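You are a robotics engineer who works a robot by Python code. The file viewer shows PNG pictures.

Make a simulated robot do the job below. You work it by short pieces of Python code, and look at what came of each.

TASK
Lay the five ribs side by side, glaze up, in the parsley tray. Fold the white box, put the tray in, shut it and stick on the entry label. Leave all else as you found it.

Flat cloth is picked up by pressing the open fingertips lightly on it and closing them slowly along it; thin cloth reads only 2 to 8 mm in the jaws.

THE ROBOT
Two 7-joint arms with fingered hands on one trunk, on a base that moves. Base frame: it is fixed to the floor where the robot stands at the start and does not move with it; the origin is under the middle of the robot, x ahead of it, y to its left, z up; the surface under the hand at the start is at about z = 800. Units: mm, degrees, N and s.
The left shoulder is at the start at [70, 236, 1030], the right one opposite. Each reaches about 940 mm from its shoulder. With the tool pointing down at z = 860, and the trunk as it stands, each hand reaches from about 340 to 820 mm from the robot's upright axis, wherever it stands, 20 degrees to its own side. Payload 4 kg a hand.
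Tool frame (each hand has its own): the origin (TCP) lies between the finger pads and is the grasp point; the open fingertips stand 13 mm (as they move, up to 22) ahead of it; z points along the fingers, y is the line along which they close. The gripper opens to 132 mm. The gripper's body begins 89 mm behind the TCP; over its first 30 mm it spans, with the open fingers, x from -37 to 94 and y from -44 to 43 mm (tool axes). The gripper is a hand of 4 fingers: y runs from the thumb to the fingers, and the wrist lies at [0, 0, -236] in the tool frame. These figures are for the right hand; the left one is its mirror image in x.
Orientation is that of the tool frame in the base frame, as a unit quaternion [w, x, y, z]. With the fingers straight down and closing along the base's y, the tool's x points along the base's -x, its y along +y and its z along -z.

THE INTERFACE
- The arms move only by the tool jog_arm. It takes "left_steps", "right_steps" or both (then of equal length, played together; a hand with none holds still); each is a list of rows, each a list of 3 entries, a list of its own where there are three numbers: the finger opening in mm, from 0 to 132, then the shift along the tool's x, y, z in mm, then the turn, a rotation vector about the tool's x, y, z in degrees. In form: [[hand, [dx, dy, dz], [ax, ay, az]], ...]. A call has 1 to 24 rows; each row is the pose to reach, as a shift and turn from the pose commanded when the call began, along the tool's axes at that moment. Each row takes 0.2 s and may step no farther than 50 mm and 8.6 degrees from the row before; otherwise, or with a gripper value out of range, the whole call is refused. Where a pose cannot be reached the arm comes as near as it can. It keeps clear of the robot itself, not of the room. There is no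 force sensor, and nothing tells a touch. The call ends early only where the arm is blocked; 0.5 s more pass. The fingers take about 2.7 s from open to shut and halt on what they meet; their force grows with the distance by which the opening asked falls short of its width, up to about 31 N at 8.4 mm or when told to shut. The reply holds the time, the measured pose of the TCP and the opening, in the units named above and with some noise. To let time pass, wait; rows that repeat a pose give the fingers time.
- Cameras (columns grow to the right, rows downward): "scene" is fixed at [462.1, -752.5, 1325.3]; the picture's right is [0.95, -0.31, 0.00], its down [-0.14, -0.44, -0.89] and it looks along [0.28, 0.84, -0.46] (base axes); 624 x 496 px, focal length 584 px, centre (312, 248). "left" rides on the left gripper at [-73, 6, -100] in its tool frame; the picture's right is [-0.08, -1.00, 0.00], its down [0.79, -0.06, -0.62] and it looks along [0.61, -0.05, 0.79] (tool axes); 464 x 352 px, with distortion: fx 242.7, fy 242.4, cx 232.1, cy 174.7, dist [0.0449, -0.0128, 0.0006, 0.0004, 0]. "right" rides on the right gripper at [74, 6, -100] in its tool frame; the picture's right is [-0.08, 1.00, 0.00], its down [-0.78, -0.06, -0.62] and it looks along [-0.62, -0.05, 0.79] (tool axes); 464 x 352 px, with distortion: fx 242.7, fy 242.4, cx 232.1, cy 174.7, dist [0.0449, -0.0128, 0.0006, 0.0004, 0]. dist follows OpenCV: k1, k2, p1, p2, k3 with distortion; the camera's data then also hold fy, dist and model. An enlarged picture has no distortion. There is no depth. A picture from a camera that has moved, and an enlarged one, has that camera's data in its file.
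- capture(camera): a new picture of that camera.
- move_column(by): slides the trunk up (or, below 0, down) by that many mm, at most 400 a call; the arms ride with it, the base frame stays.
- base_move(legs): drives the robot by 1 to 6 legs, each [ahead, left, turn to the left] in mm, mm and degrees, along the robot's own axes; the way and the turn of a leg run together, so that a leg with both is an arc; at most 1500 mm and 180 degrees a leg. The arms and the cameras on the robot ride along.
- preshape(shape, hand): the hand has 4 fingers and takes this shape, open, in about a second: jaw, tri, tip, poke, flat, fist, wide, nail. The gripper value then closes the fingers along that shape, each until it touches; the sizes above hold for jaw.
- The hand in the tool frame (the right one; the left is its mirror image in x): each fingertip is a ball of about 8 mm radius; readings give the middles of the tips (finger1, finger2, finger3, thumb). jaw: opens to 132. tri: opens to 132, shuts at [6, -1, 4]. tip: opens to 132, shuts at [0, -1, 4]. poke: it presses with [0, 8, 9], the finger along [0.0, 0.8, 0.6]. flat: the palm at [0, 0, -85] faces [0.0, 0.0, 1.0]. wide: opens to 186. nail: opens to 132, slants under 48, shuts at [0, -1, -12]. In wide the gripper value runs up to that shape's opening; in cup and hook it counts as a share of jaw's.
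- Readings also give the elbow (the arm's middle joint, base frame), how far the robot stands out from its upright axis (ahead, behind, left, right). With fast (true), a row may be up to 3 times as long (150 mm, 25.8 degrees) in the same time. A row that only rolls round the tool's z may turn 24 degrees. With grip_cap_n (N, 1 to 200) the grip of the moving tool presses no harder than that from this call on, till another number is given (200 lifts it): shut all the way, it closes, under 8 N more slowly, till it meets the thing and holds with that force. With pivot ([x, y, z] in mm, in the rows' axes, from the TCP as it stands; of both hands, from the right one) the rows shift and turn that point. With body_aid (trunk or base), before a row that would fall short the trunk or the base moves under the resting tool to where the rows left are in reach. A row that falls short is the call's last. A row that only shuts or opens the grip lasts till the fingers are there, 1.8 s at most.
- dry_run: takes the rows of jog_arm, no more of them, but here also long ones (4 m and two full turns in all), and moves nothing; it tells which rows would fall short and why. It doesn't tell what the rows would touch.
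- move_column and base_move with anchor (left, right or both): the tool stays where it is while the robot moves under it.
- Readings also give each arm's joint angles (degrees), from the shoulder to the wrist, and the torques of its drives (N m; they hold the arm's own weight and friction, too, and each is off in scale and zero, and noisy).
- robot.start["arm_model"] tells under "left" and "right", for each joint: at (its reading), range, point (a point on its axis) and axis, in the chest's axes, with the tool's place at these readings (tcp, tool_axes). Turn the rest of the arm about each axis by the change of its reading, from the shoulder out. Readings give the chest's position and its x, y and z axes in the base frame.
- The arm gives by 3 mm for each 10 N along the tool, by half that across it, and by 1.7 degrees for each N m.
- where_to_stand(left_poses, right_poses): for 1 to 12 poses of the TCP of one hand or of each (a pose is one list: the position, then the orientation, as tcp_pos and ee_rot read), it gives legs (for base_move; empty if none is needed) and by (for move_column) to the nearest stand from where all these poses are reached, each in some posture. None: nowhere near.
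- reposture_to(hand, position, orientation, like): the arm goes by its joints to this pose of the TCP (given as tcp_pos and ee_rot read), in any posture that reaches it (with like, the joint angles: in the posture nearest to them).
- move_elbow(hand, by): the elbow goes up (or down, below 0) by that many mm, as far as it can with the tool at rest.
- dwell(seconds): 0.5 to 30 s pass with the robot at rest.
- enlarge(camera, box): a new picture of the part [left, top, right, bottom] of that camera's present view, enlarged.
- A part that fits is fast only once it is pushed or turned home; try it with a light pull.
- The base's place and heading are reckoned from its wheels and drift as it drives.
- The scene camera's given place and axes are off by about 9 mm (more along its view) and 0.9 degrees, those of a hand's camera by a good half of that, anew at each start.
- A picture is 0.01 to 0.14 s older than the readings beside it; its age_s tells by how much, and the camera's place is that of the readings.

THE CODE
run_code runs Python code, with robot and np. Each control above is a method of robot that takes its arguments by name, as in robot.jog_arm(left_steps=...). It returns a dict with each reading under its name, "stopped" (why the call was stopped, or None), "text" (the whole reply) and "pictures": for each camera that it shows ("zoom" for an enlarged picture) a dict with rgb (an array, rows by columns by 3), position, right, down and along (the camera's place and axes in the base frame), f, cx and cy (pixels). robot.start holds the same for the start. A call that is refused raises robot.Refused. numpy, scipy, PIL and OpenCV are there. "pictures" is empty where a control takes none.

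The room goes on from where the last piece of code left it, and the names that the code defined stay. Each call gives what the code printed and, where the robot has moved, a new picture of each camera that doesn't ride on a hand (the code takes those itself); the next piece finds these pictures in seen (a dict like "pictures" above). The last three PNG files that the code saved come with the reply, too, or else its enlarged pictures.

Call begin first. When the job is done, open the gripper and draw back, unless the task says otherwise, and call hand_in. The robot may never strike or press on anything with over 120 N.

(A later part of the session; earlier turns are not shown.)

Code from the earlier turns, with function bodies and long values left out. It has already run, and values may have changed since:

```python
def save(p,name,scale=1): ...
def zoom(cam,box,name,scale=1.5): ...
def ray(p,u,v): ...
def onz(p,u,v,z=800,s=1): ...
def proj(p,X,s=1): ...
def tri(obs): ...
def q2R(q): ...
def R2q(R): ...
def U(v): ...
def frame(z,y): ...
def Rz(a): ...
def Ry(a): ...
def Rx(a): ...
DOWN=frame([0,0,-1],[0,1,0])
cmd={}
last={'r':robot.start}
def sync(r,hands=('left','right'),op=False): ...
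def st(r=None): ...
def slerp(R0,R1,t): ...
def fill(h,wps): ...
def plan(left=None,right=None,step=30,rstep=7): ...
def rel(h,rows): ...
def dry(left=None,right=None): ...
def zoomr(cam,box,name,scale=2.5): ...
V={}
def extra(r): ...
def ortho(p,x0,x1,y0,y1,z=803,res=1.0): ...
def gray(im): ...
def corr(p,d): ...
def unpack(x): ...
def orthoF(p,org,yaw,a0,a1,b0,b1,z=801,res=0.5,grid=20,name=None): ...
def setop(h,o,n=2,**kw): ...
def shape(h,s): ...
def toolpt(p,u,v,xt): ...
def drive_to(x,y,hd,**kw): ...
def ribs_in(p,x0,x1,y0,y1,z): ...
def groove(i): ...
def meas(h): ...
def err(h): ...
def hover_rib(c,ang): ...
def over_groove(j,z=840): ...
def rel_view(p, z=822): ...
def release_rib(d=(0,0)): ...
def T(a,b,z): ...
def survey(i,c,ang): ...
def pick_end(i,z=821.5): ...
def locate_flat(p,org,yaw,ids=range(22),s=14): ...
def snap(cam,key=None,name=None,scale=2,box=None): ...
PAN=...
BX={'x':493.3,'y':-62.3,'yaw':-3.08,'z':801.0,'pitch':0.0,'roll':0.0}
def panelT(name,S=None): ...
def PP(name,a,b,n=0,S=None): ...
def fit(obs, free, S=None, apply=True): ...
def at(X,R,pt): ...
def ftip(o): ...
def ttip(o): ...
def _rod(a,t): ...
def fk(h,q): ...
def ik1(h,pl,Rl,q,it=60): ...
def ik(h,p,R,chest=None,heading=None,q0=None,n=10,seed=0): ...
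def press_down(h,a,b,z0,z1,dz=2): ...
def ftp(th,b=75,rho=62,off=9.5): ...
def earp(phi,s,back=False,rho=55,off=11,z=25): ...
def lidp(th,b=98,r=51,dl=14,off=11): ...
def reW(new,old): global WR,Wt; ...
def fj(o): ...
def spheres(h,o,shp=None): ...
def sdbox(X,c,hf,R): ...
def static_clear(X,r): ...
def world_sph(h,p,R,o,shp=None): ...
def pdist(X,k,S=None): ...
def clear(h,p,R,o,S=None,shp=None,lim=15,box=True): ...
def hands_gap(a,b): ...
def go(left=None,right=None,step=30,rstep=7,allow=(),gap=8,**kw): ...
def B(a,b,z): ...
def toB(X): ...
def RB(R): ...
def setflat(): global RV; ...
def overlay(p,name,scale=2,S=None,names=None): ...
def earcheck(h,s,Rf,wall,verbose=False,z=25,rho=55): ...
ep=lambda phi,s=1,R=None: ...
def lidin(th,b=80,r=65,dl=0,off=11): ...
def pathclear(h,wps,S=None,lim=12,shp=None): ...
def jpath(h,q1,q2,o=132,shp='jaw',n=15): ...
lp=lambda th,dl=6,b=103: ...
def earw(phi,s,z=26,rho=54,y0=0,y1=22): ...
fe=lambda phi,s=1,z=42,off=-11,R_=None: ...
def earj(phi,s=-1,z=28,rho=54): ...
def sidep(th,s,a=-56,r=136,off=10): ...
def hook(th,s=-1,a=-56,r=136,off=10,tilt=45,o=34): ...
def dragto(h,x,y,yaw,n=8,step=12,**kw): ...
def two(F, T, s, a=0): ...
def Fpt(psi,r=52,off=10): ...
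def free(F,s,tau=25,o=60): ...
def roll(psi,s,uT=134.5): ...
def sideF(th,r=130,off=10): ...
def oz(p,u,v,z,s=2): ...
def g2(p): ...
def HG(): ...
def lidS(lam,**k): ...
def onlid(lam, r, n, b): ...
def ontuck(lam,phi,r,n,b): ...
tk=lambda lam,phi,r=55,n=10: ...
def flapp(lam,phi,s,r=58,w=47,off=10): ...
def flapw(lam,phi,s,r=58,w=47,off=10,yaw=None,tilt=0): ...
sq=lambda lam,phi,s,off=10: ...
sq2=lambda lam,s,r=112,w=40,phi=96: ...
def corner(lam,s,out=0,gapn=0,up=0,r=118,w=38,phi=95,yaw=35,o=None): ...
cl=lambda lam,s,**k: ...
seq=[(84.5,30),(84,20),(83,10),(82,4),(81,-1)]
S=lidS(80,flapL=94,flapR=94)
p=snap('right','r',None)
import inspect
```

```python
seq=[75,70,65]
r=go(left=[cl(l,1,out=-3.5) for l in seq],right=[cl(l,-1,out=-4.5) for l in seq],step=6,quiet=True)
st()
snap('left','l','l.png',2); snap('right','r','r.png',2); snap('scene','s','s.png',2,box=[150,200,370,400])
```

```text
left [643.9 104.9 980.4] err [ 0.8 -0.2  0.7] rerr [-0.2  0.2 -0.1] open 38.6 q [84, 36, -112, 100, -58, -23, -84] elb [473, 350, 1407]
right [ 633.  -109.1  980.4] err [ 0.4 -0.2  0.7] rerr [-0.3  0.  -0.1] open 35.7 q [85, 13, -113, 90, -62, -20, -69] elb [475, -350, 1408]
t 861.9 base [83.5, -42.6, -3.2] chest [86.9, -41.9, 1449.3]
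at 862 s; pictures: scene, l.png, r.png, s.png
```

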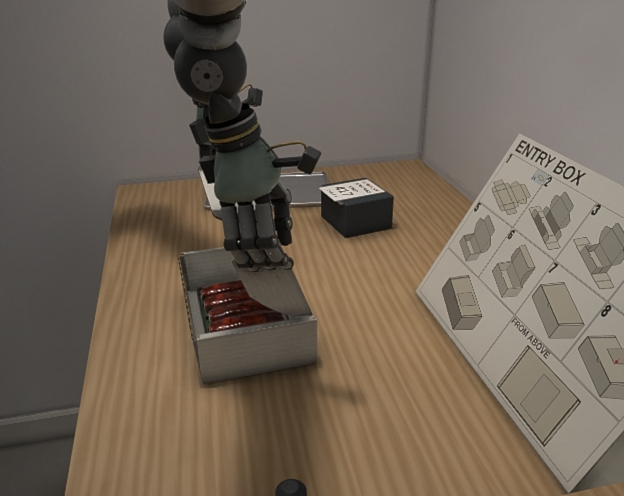

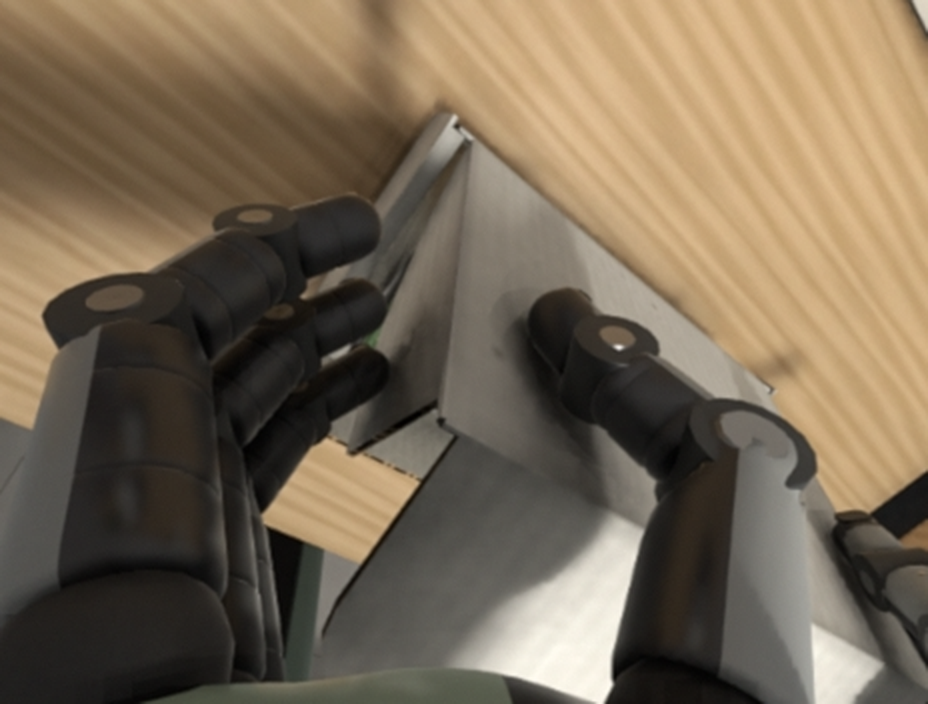

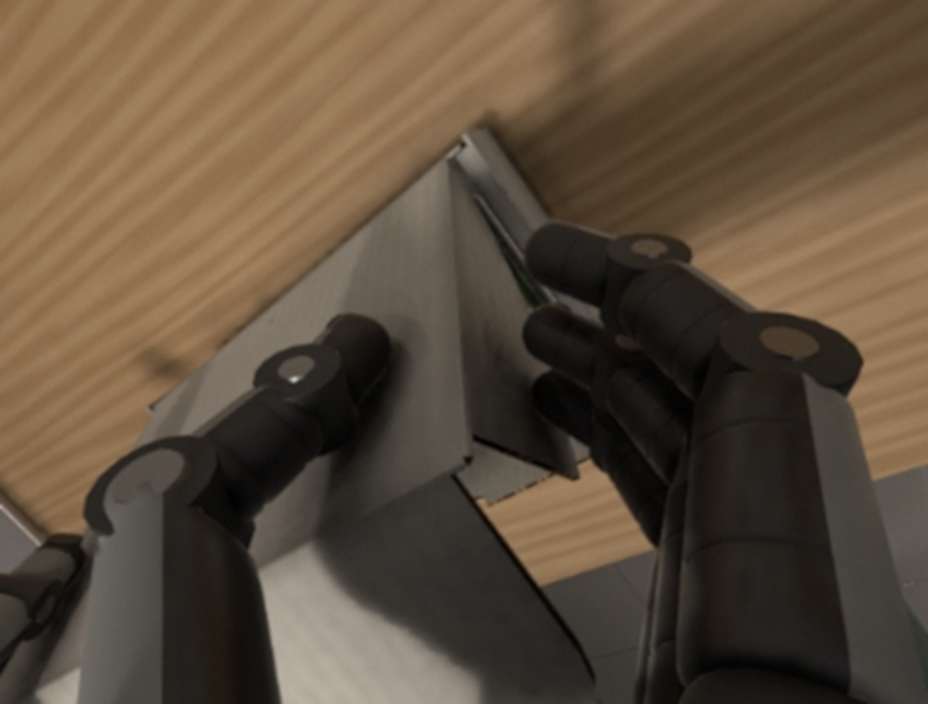

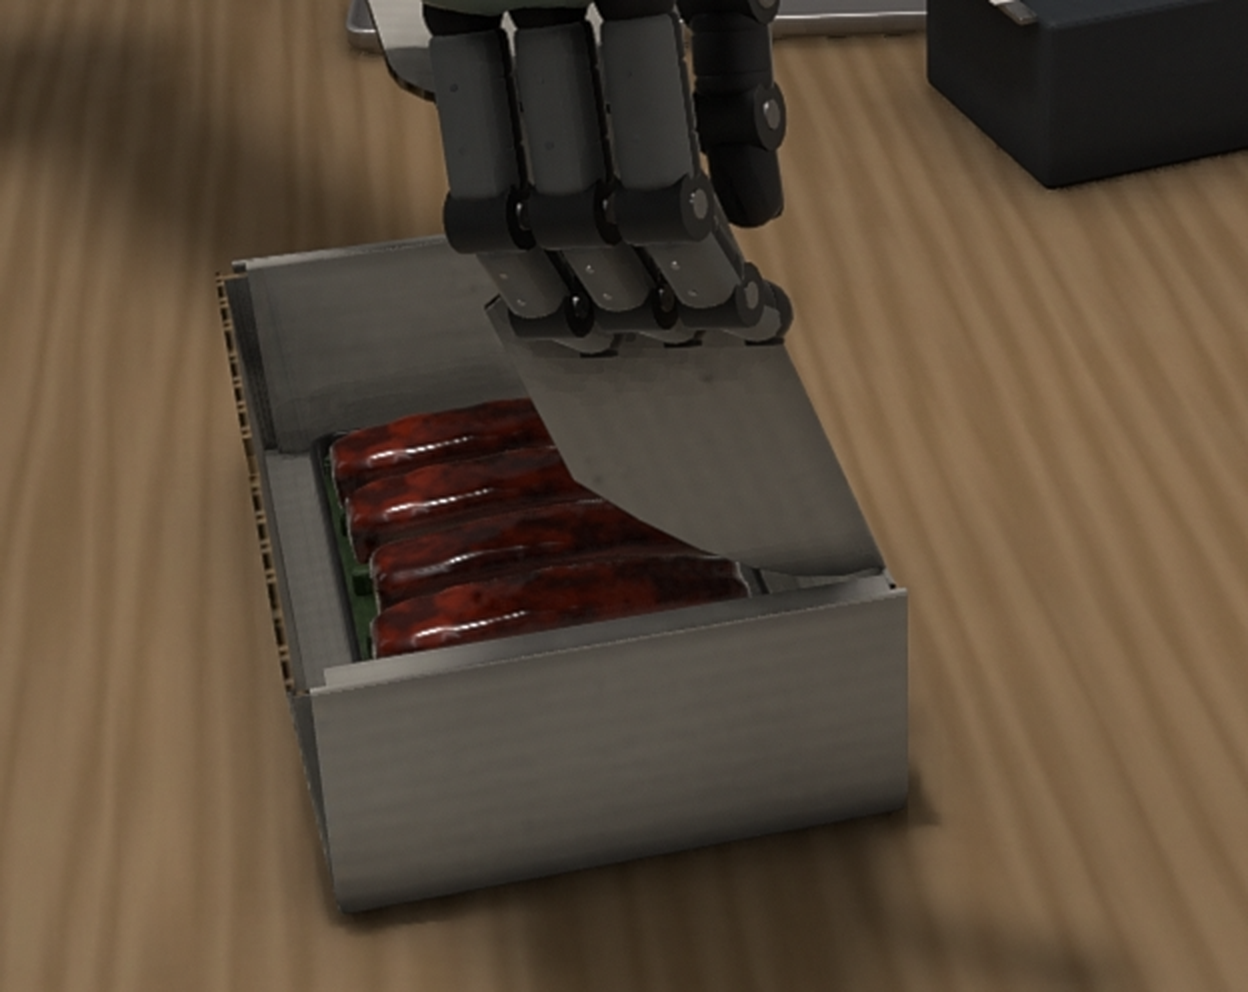

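```python
seq=[60,56,52]
r=go(left=[cl(l,1,out=-3.5) for l in seq],right=[cl(l,-1,out=-4.5) for l in seq],step=6,quiet=True)
st()
snap('left','l','l.png',2); snap('right','r','r.png',2); snap('scene','s','s.png',2,box=[150,200,370,400])
```

```text
left [623.4 106.3 965.3] err [0.8 0.2 2.6] rerr [-0.2  0.1 -0.1] open 39.2 q [81, 39, -115, 108, -51, -37, -84] elb [457, 370, 1392]
right [ 613.3 -108.8  964.9] err [ 1.1 -0.9  2.2] rerr [-0.1  0.1  0.2] open 36.0 q [83, 14, -117, 97, -59, -34, -64] elb [473, -353, 1392]
t 863.6 base [83.5, -42.6, -3.2] chest [86.1, -40.7, 1449.8]
at 864 s; pictures: scene, l.png, r.png, s.png
```

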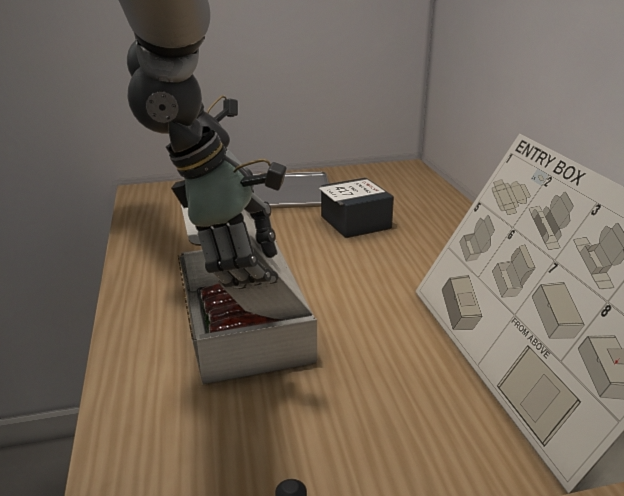

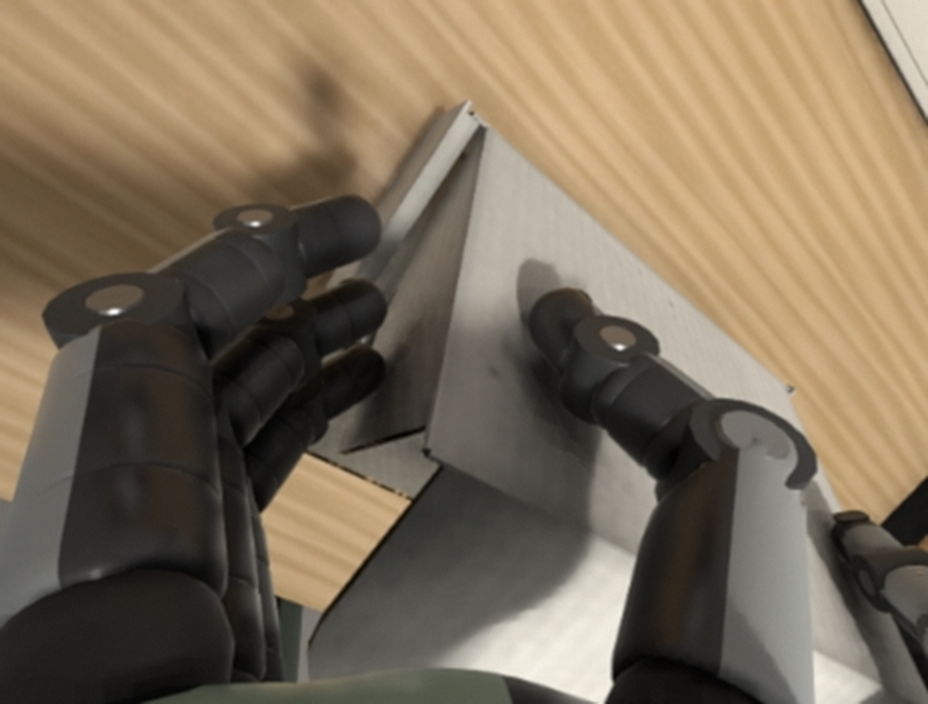

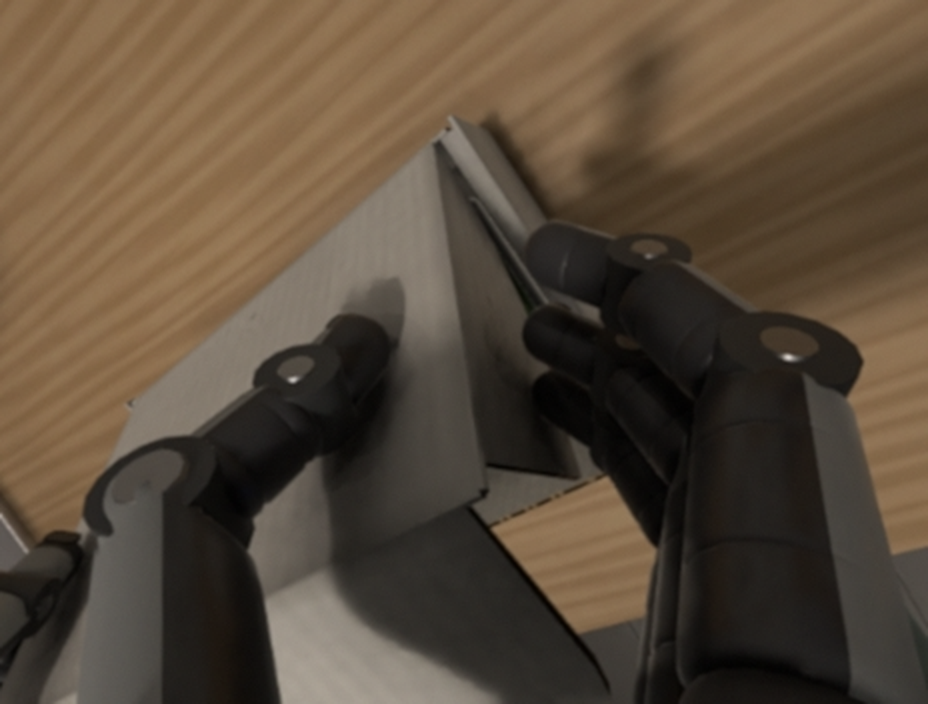

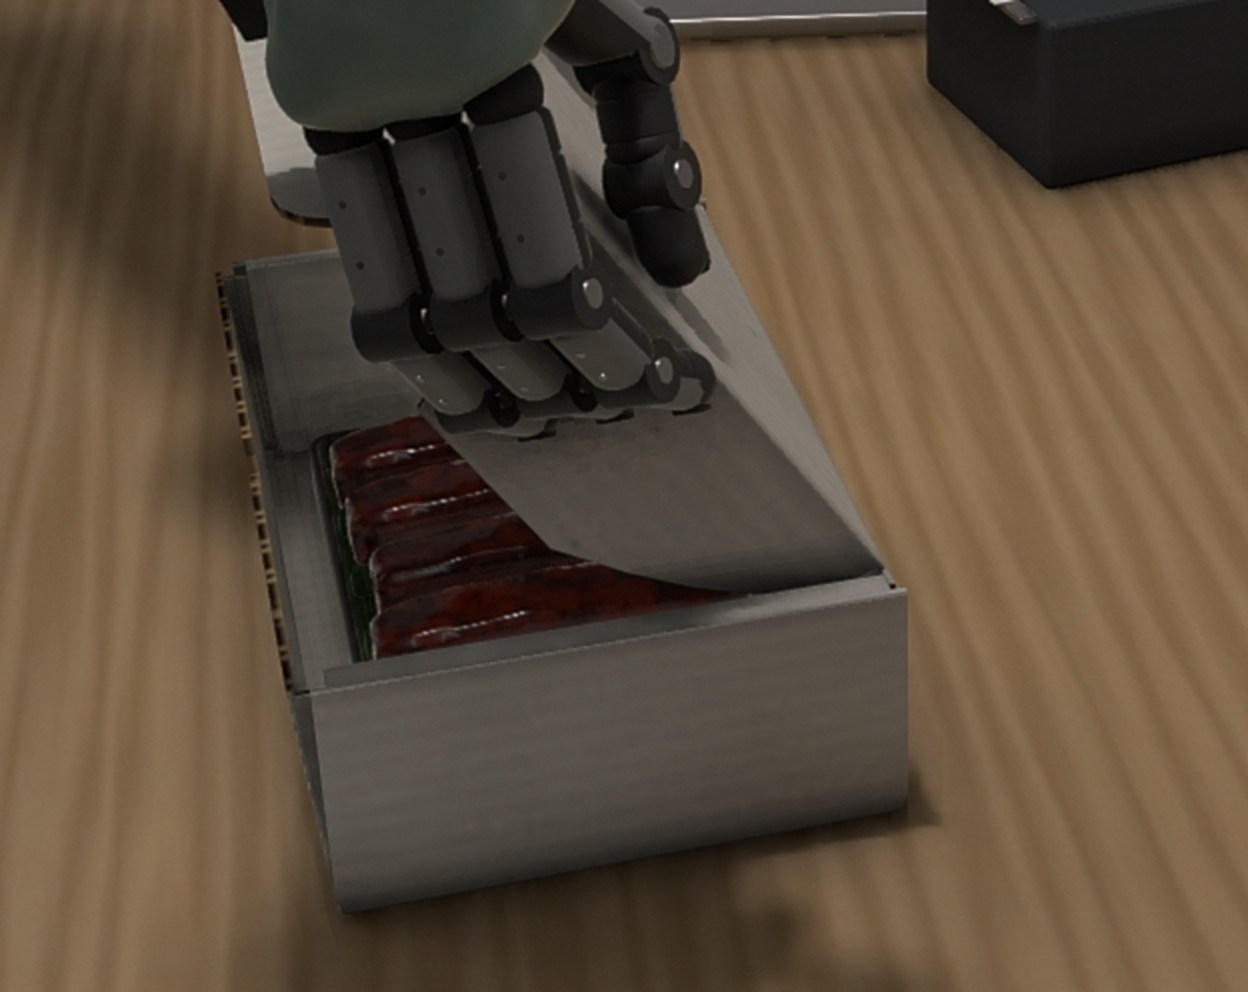

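```python
snap('left','lz','lz.png',2,box=[150,40,300,200]); snap('right','rz','rz.png',2,box=[180,40,330,200])
overlay(V['l'],'lo.png',2,S=lidS(52,flapL=93,flapR=95))
```

```text
at 864 s; pictures: lz.png, rz.png, lo.png
```

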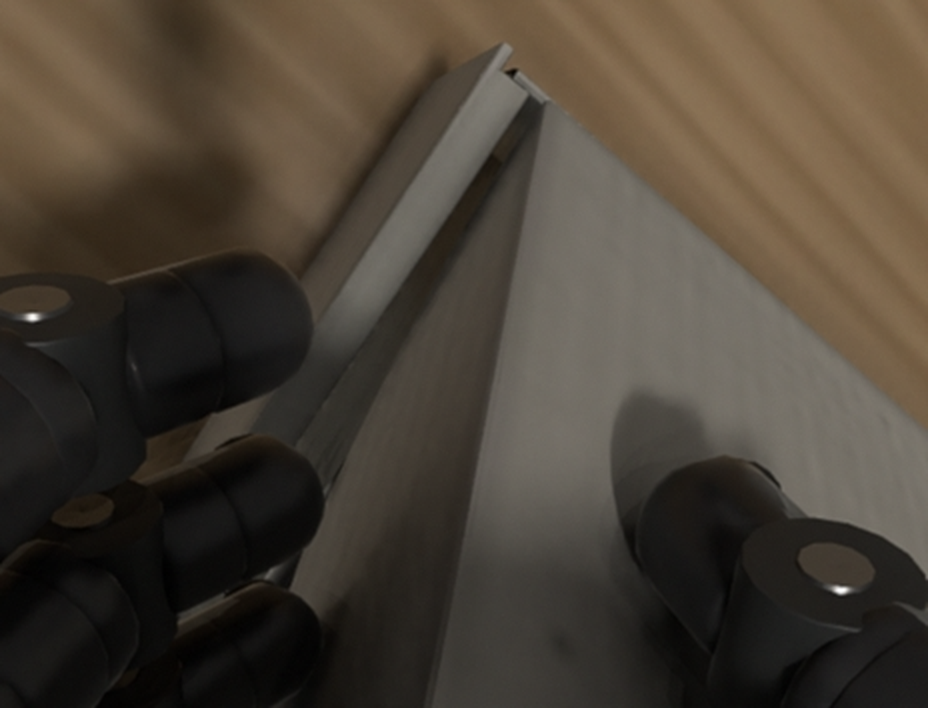

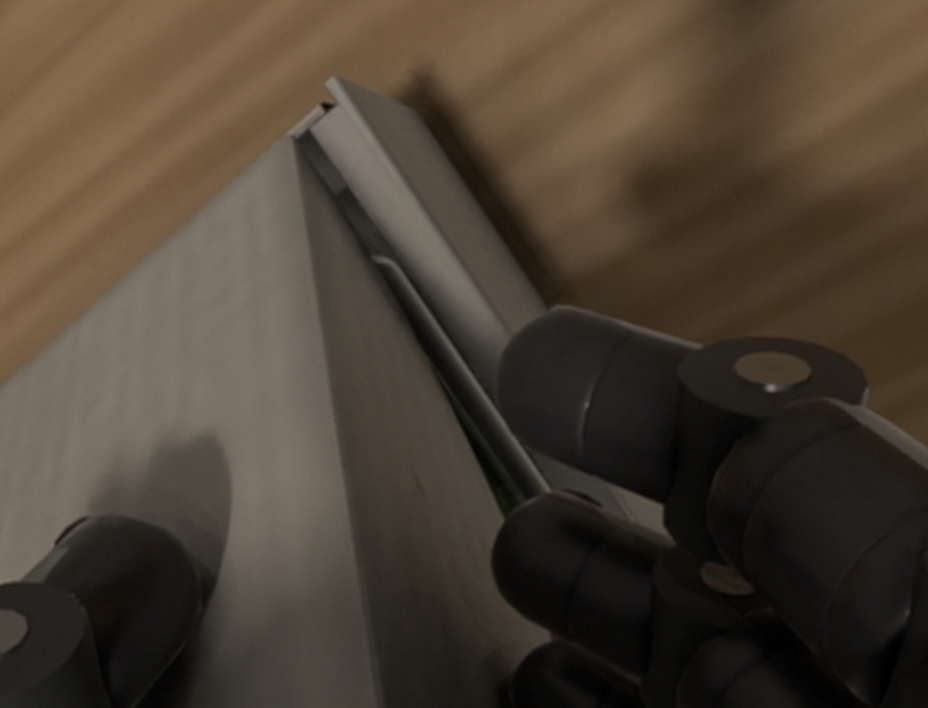

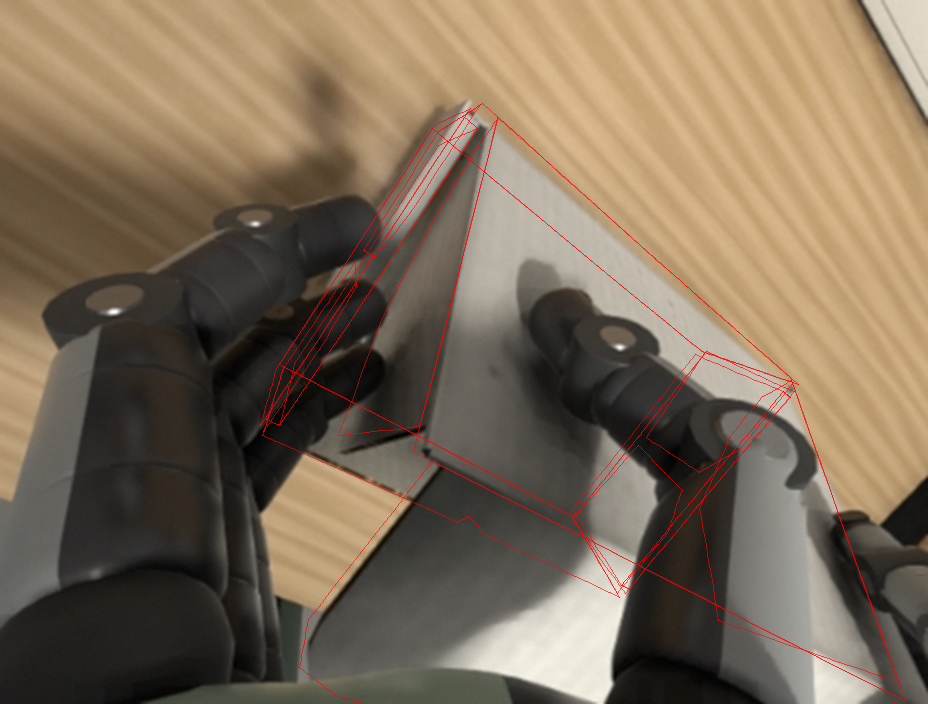

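```python
seq=[48,44,40,36]
r=go(left=[cl(l,1,out=-3.0) for l in seq],right=[cl(l,-1,out=-3.5) for l in seq],step=6,quiet=True)
st()
snap('left','l','l.png',2); snap('right','r','r.png',2); snap('scene','s','s.png',2,box=[150,200,370,400])
```

```text
left [603.5 109.1 938.5] err [-0.4  1.5  2. ] rerr [ 0.  -0.   0.2] open 38.7 q [76, 40, -122, 112, -33, -54, -92] elb [446, 375, 1368]
right [ 592.8 -107.6  938.3] err [-0.6  0.4  1.8] rerr [-0.2 -0.1  0.1] open 36.5 q [78, 12, -122, 100, -55, -51, -60] elb [470, -346, 1364]
t 865.7 base [83.5, -42.7, -3.2] chest [85.6, -40.6, 1449.8]
at 866 s; pictures: scene, l.png, r.png, s.png
```

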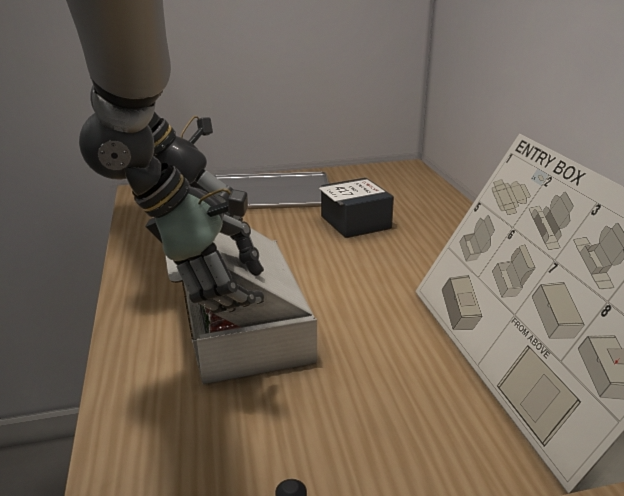

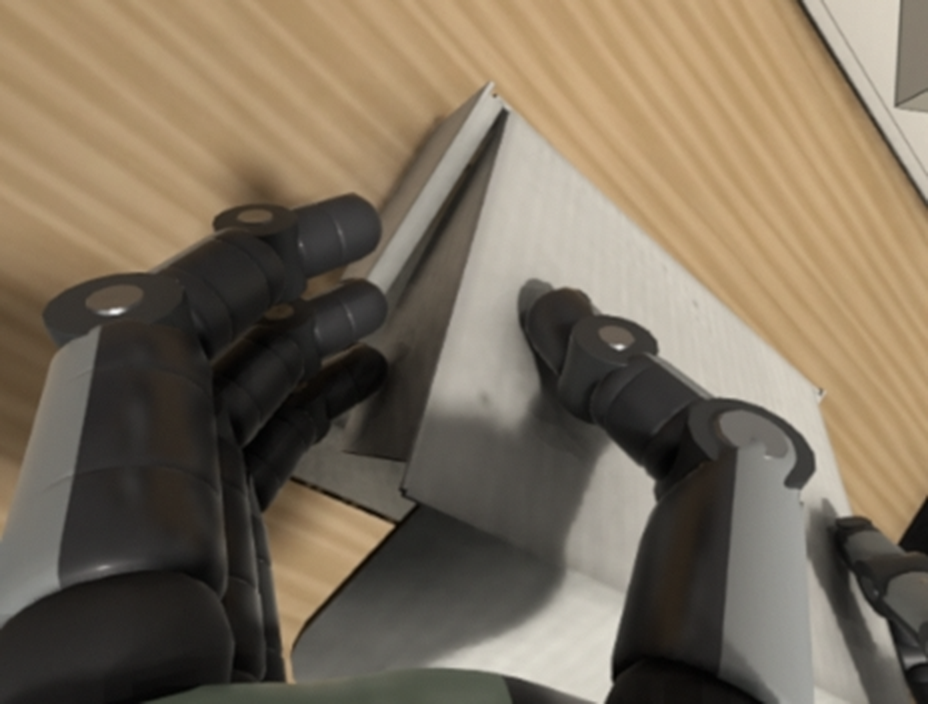

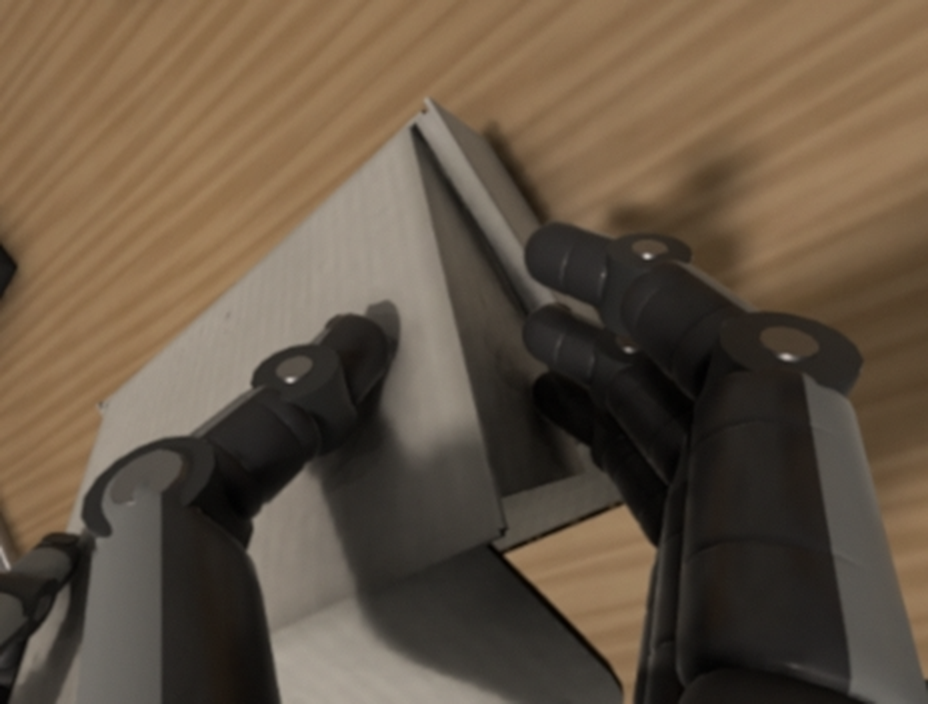

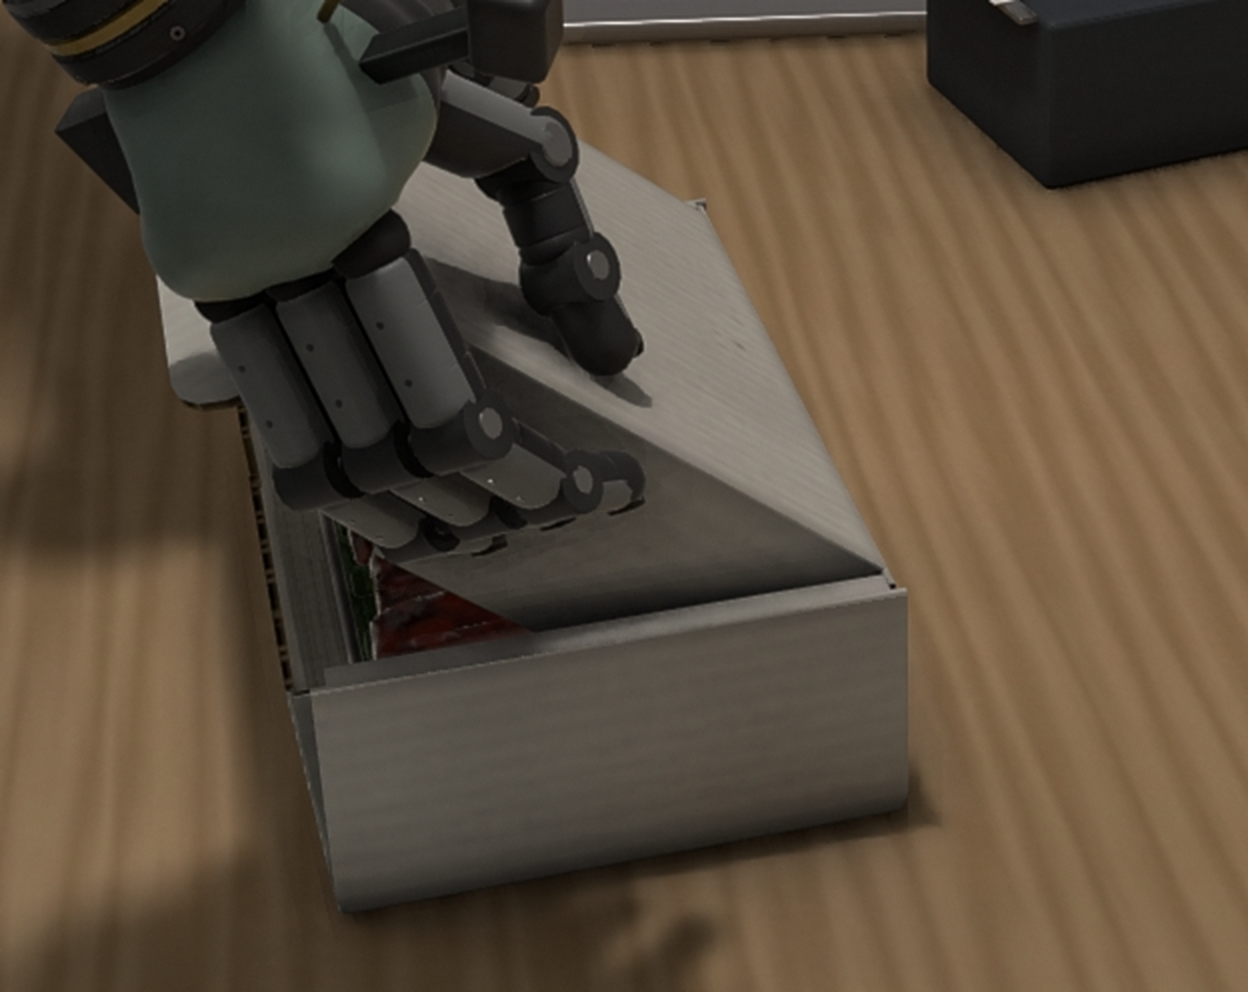

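```python
for k in ('back','lid','tuck','flapR','front'): print(k,PAN[k])
print(HG())
overlay(V['s'],'so.png',2,S=lidS(36,flapL=93,flapR=95)); overlay(V['r'],'ro.png',2,S=lidS(36,flapL=93,flapR=95));overlay(V['l'],'lo.png',2,S=lidS(36,flapL=93,flapR=95))
```

```text
back ('base', (79, 0), (1, 0), [(79, -121), (153, -121), (153, 121), (79, 121)])
lid ('back', (153, 0), (1, 0), [(153, -113), (307, -113), (307, 113), (153, 113)])
tuck ('lid', (307, 0), (1, 0), [(307, -108), (356, -108), (370, -102), (376, -88), (376, 88), (370, 102), (356, 108), (307, 108)])
flapR ('lid', (0, -113), (0, -1), [(155, -113), (160, -130), (180, -152), (220, -177), (278, -177), (301, -113)])
front ('base', (-79, 0), (-1, 0), [(-79, -121), (-153, -121), (-153, -10), (-143, 0), (-153, 10), (-153, 121), (-79, 121)])
[85.45  74.218]
at 866 s; pictures: so.png, ro.png, lo.png
```

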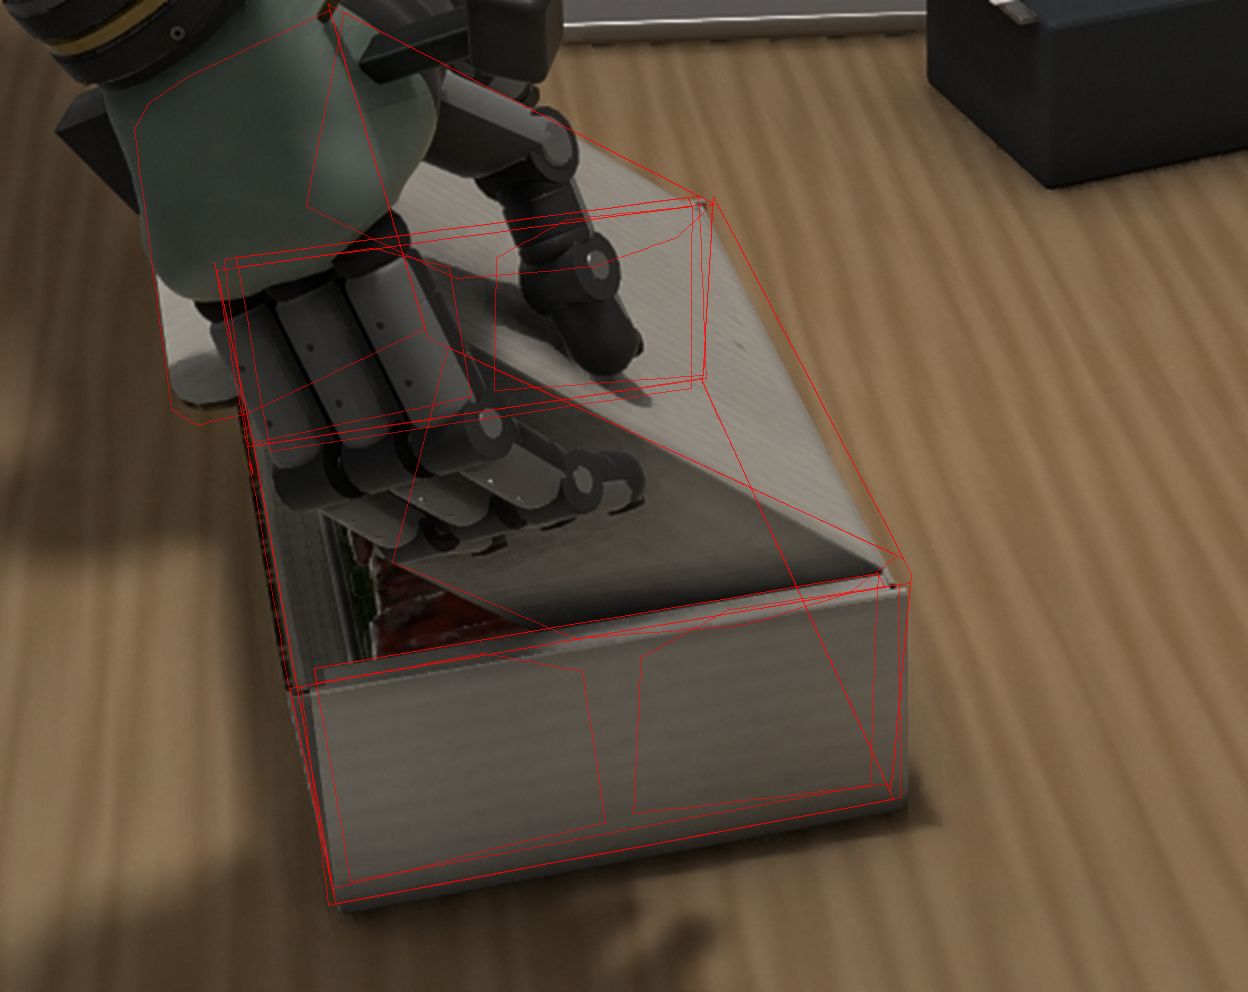

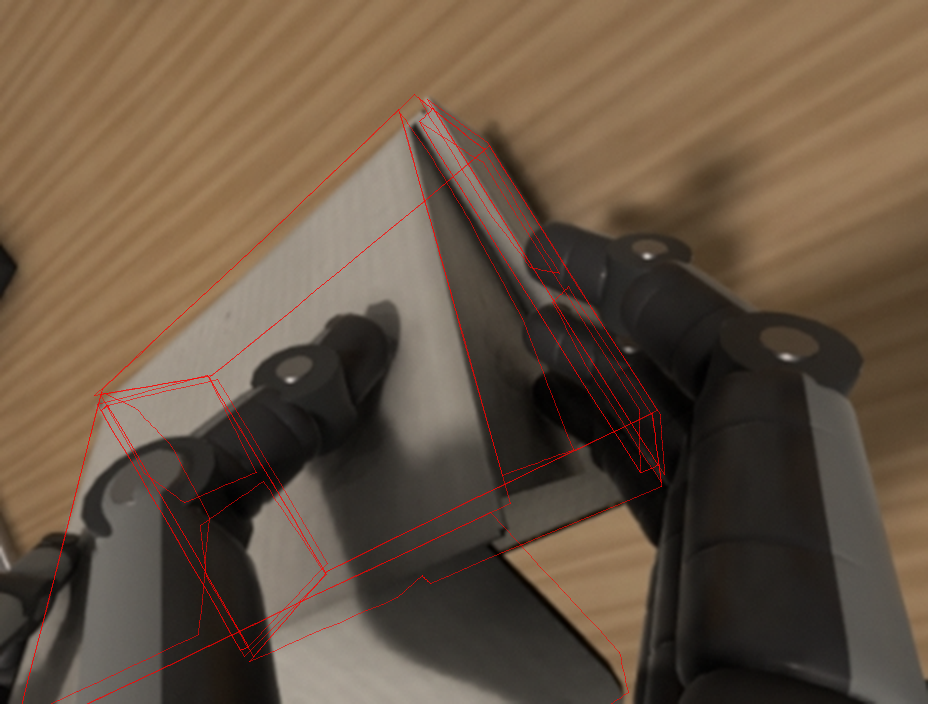

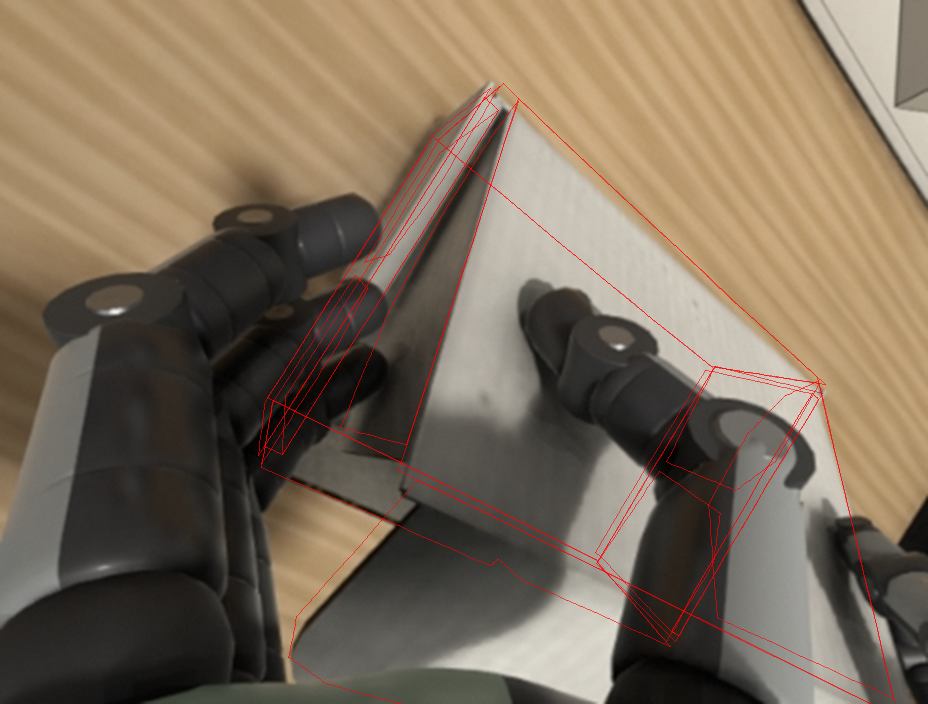

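```python
BX.update(lid=57,flapL=93,flapR=95)
fit([(V['r'],2,'lid',153,-113,412,125),(V['r'],2,'lid',307,-113,505,538),(V['l'],2,'lid',153,113,511,110),(V['l'],2,'lid',307,113,404,493),(V['l'],2,'tuck',356,108,303,632),(V['l'],2,'tuck',370,102,293,662),(V['s'],2,'lid',153,-113,880,569),(V['s'],2,'tuck',356,-108,205,404)],['back','lid','tuck'])
print('lam',180-BX['back']-BX['lid'],HG())
def tk(lam,phi,b=-40,r=55,rl=115,gf=0,gt=0):
    F=toB(ontuck(lam,phi,r,9.5+gf,b)); T=toB(onlid(lam,rl,9.5+gt,b)); F=np.array(F);T=np.array(T)
    y=F-T; L=np.linalg.norm(y); y/=L; o=L-17
    z=np.array([-y[2],0,y[0]]); 
    R_=RB(frame(z,y))
    return (at(B(*F),R_,ftip(o)),R_,o)
for lam,phi in ((36,56),(34,70),(30,85),(27,100),(24,100),(20,100)):
    p_,R_,o=tk(lam,phi); print(lam,phi,np.round(toB(p_)),np.round(R_.apply([0,0,1]),2),round(o),ik('right',p_,R_,q0=[78,12,-122,100,-55,-51,-60],n=4)[:2],clear('right',p_,R_,o,S=lidS(lam,tuck=phi)))
for yaw in (8.8,-8.8):
    R_=RB(Rz(yaw)*DOWN); p_=B(79+9+12+3,0,50); print(yaw,ik('left',p_,R_,q0=[76,40,-122,112,-33,-54,-92],n=5),clear('left',p_,R_,132))
```

```text
{'back': 90.8, 'lid': 50.7, 'tuck': 62.5} res [-1.5  0.6  3.6 -2.5 -1.   2.3 -4.5  2.1 -5.7  0.8 -4.1  3.9 -1.2 -3.5 16.9  0.5]
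lam 38.5 [77.967 74.493]
36 56 [-56. -40. 157.] [-0.06  0.   -1.  ] 75 [([85, 0, -118, 81, -62, 2, -9], 22, [485, -275, 1405]), ([13, -12, -28, 89, -7, -109, -144], 6, [247, -202, 1128])] {'lid': (-1, 'tT'), 'tuck': (-1, 'fT')}
34 70 [-57. -40. 146.] [ 0.12 -0.01 -0.99] 71 [([82, 2, -116, 89, -63, -14, -4], 21, [482, -285, 1388]), ([10, -5, -34, 95, -14, -100, -133], 15, [228, -237, 1115])] {'lid': (-1, 'tT'), 'tuck': (-1, 'fT')}
30 85 [-58. -40. 130.] [ 0.34 -0.02 -0.94] 66 [([14, 7, -48, 99, -25, -89, -106], 26, [242, -308, 1118]), ([75, 3, -114, 93, -65, -36, -1], 19, [473, -291, 1348])] {'lid': (-1, 'tT'), 'tuck': (-1, 'fT')}
27 100 [-56. -40. 118.] [ 0.53 -0.03 -0.85] 59 [([35, 17, -78, 98, -38, -80, -64], 35, [337, -363, 1175]), ([31, 18, -78, 100, -15, -81, -87], 34, [313, -371, 1162])] {'front': (11, 'fT'), 'lid': (-1, 'tT'), 'tuck': (-1, 'fT')}
24 100 [-58. -40. 111.] [ 0.58 -0.03 -0.82] 59 [([40, 17, -88, 98, -32, -79, -60], 36, [357, -367, 1192]), ([36, 19, -88, 99, -7, -80, -85], 35, [333, -375, 1176])] {'front': (2, 'fT'), 'lid': (-1, 'tT'), 'tuck': (-1, 'fT')}
20 100 [-60. -40. 102.] [ 0.63 -0.03 -0.77] 59 [([47, 16, -101, 97, -26, -79, -55], 36, [383, -361, 1213]), ([42, 18, -100, 98, 4, -79, -85], 36, [357, -372, 1193])] {'front': (-9, 'fT'), 'lid': (-1, 'tT'), 'tuck': (-1, 'fT')}
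8.8 [([36, -9, -14, 42, -7, -78, 122], 14, [386, 117, 1190]), ([68, -11, -139, 22, -49, 28, -117], 8, [464, 86, 1304])] {'back': (-1, 'f1'), 'lid': (-8, 'f1')}
-8.8 [([36, -8, -15, 41, -12, -78, 110], 15, [390, 121, 1192]), ([68, -11, -140, 22, -48, 29, -134], 7, [465, 87, 1305])] {'back': (0, 'f1'), 'lid': (1, 'f1')}
at 866 s; pictures: none, as the robot has not moved
```

```python
BX.update(back=90,lid=52,tuck=59,flapL=93,flapR=88)
nrm=onlid(38,0,1,0)-onlid(38,0,0,0); bv=B(0,1,0)-B(0,0,0)
p0,R0,o0=cmd['right']
def tk(lam,phi,b=-50,r=55,rl=115,gf=0,gt=0,up=0):
    F=toB(ontuck(lam,phi,r,9.5+gf,b)); T=toB(onlid(lam,rl,9.5+gt,b)); F=np.array(F);T=np.array(T)
    y=F-T; L=np.linalg.norm(y); y/=L; o=L-17
    z=np.array([-y[2],0,y[0]]); 
    R_=RB(frame(z,y))
    return (at(B(*F),R_,ftip(o+0))+[0,0,up],R_,o)
W=[(p0+nrm*7-bv*14,R0,38),(p0+nrm*30-bv*24,R0,45),(p0+nrm*50-bv*24+[0,0,35],R0,55),tk(38,59,b=-85,up=45),tk(38,59,b=-60,up=20)]
pathclear('right',W,S=dict(BX))
for w in W+[tk(38,59,b=-60),tk(38,59,b=-50),tk(38,59,b=-40)]: print(hands_gap(cmd['left'],w))
```

```text
path 21 {'lid': (2, 'tT', 0), 'flapR': (-2, 'fT', 0), 'tuck': (11, 'fT', 11)}
(118, 'wrist', 'wrist')
(130, 'wrist', 'wrist')
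(141, 'wrist', 'wrist')
(91, 'wrist', 'body')
(67, 'body', 'body')
(59, 'body', 'body')
(50, 'body', 'body')
(41, 'body', 'body')
at 866 s; pictures: none, as the robot has not moved
```

```python
r=go(right=W[:2],step=6,quiet=True)
r=go(right=W[2:4],step=20,quiet=True)
st()
snap('left','l','l.png',2); snap('right','r','r.png',2); snap('scene','s','s.png',2,box=[150,200,370,400])
```

```text
left [604.6 109.1 938. ] err [0.7 1.5 1.5] rerr [0.1 0.  0.2] open 36.4 q [76, 40, -122, 111, -33, -54, -92] elb [445, 378, 1366]
right [ 549.3  -82.2 1006.3] err [ 0.3  1.  -0.1] rerr [-0.2  0.2 -0. ] open 73.6 q [86, 10, -109, 90, -72, 0, -10] elb [482, -336, 1417]
t 870.8 base [83.5, -42.6, -3.2] chest [86.7, -41.4, 1451.2]
at 871 s; pictures: scene, l.png, r.png, s.png
```

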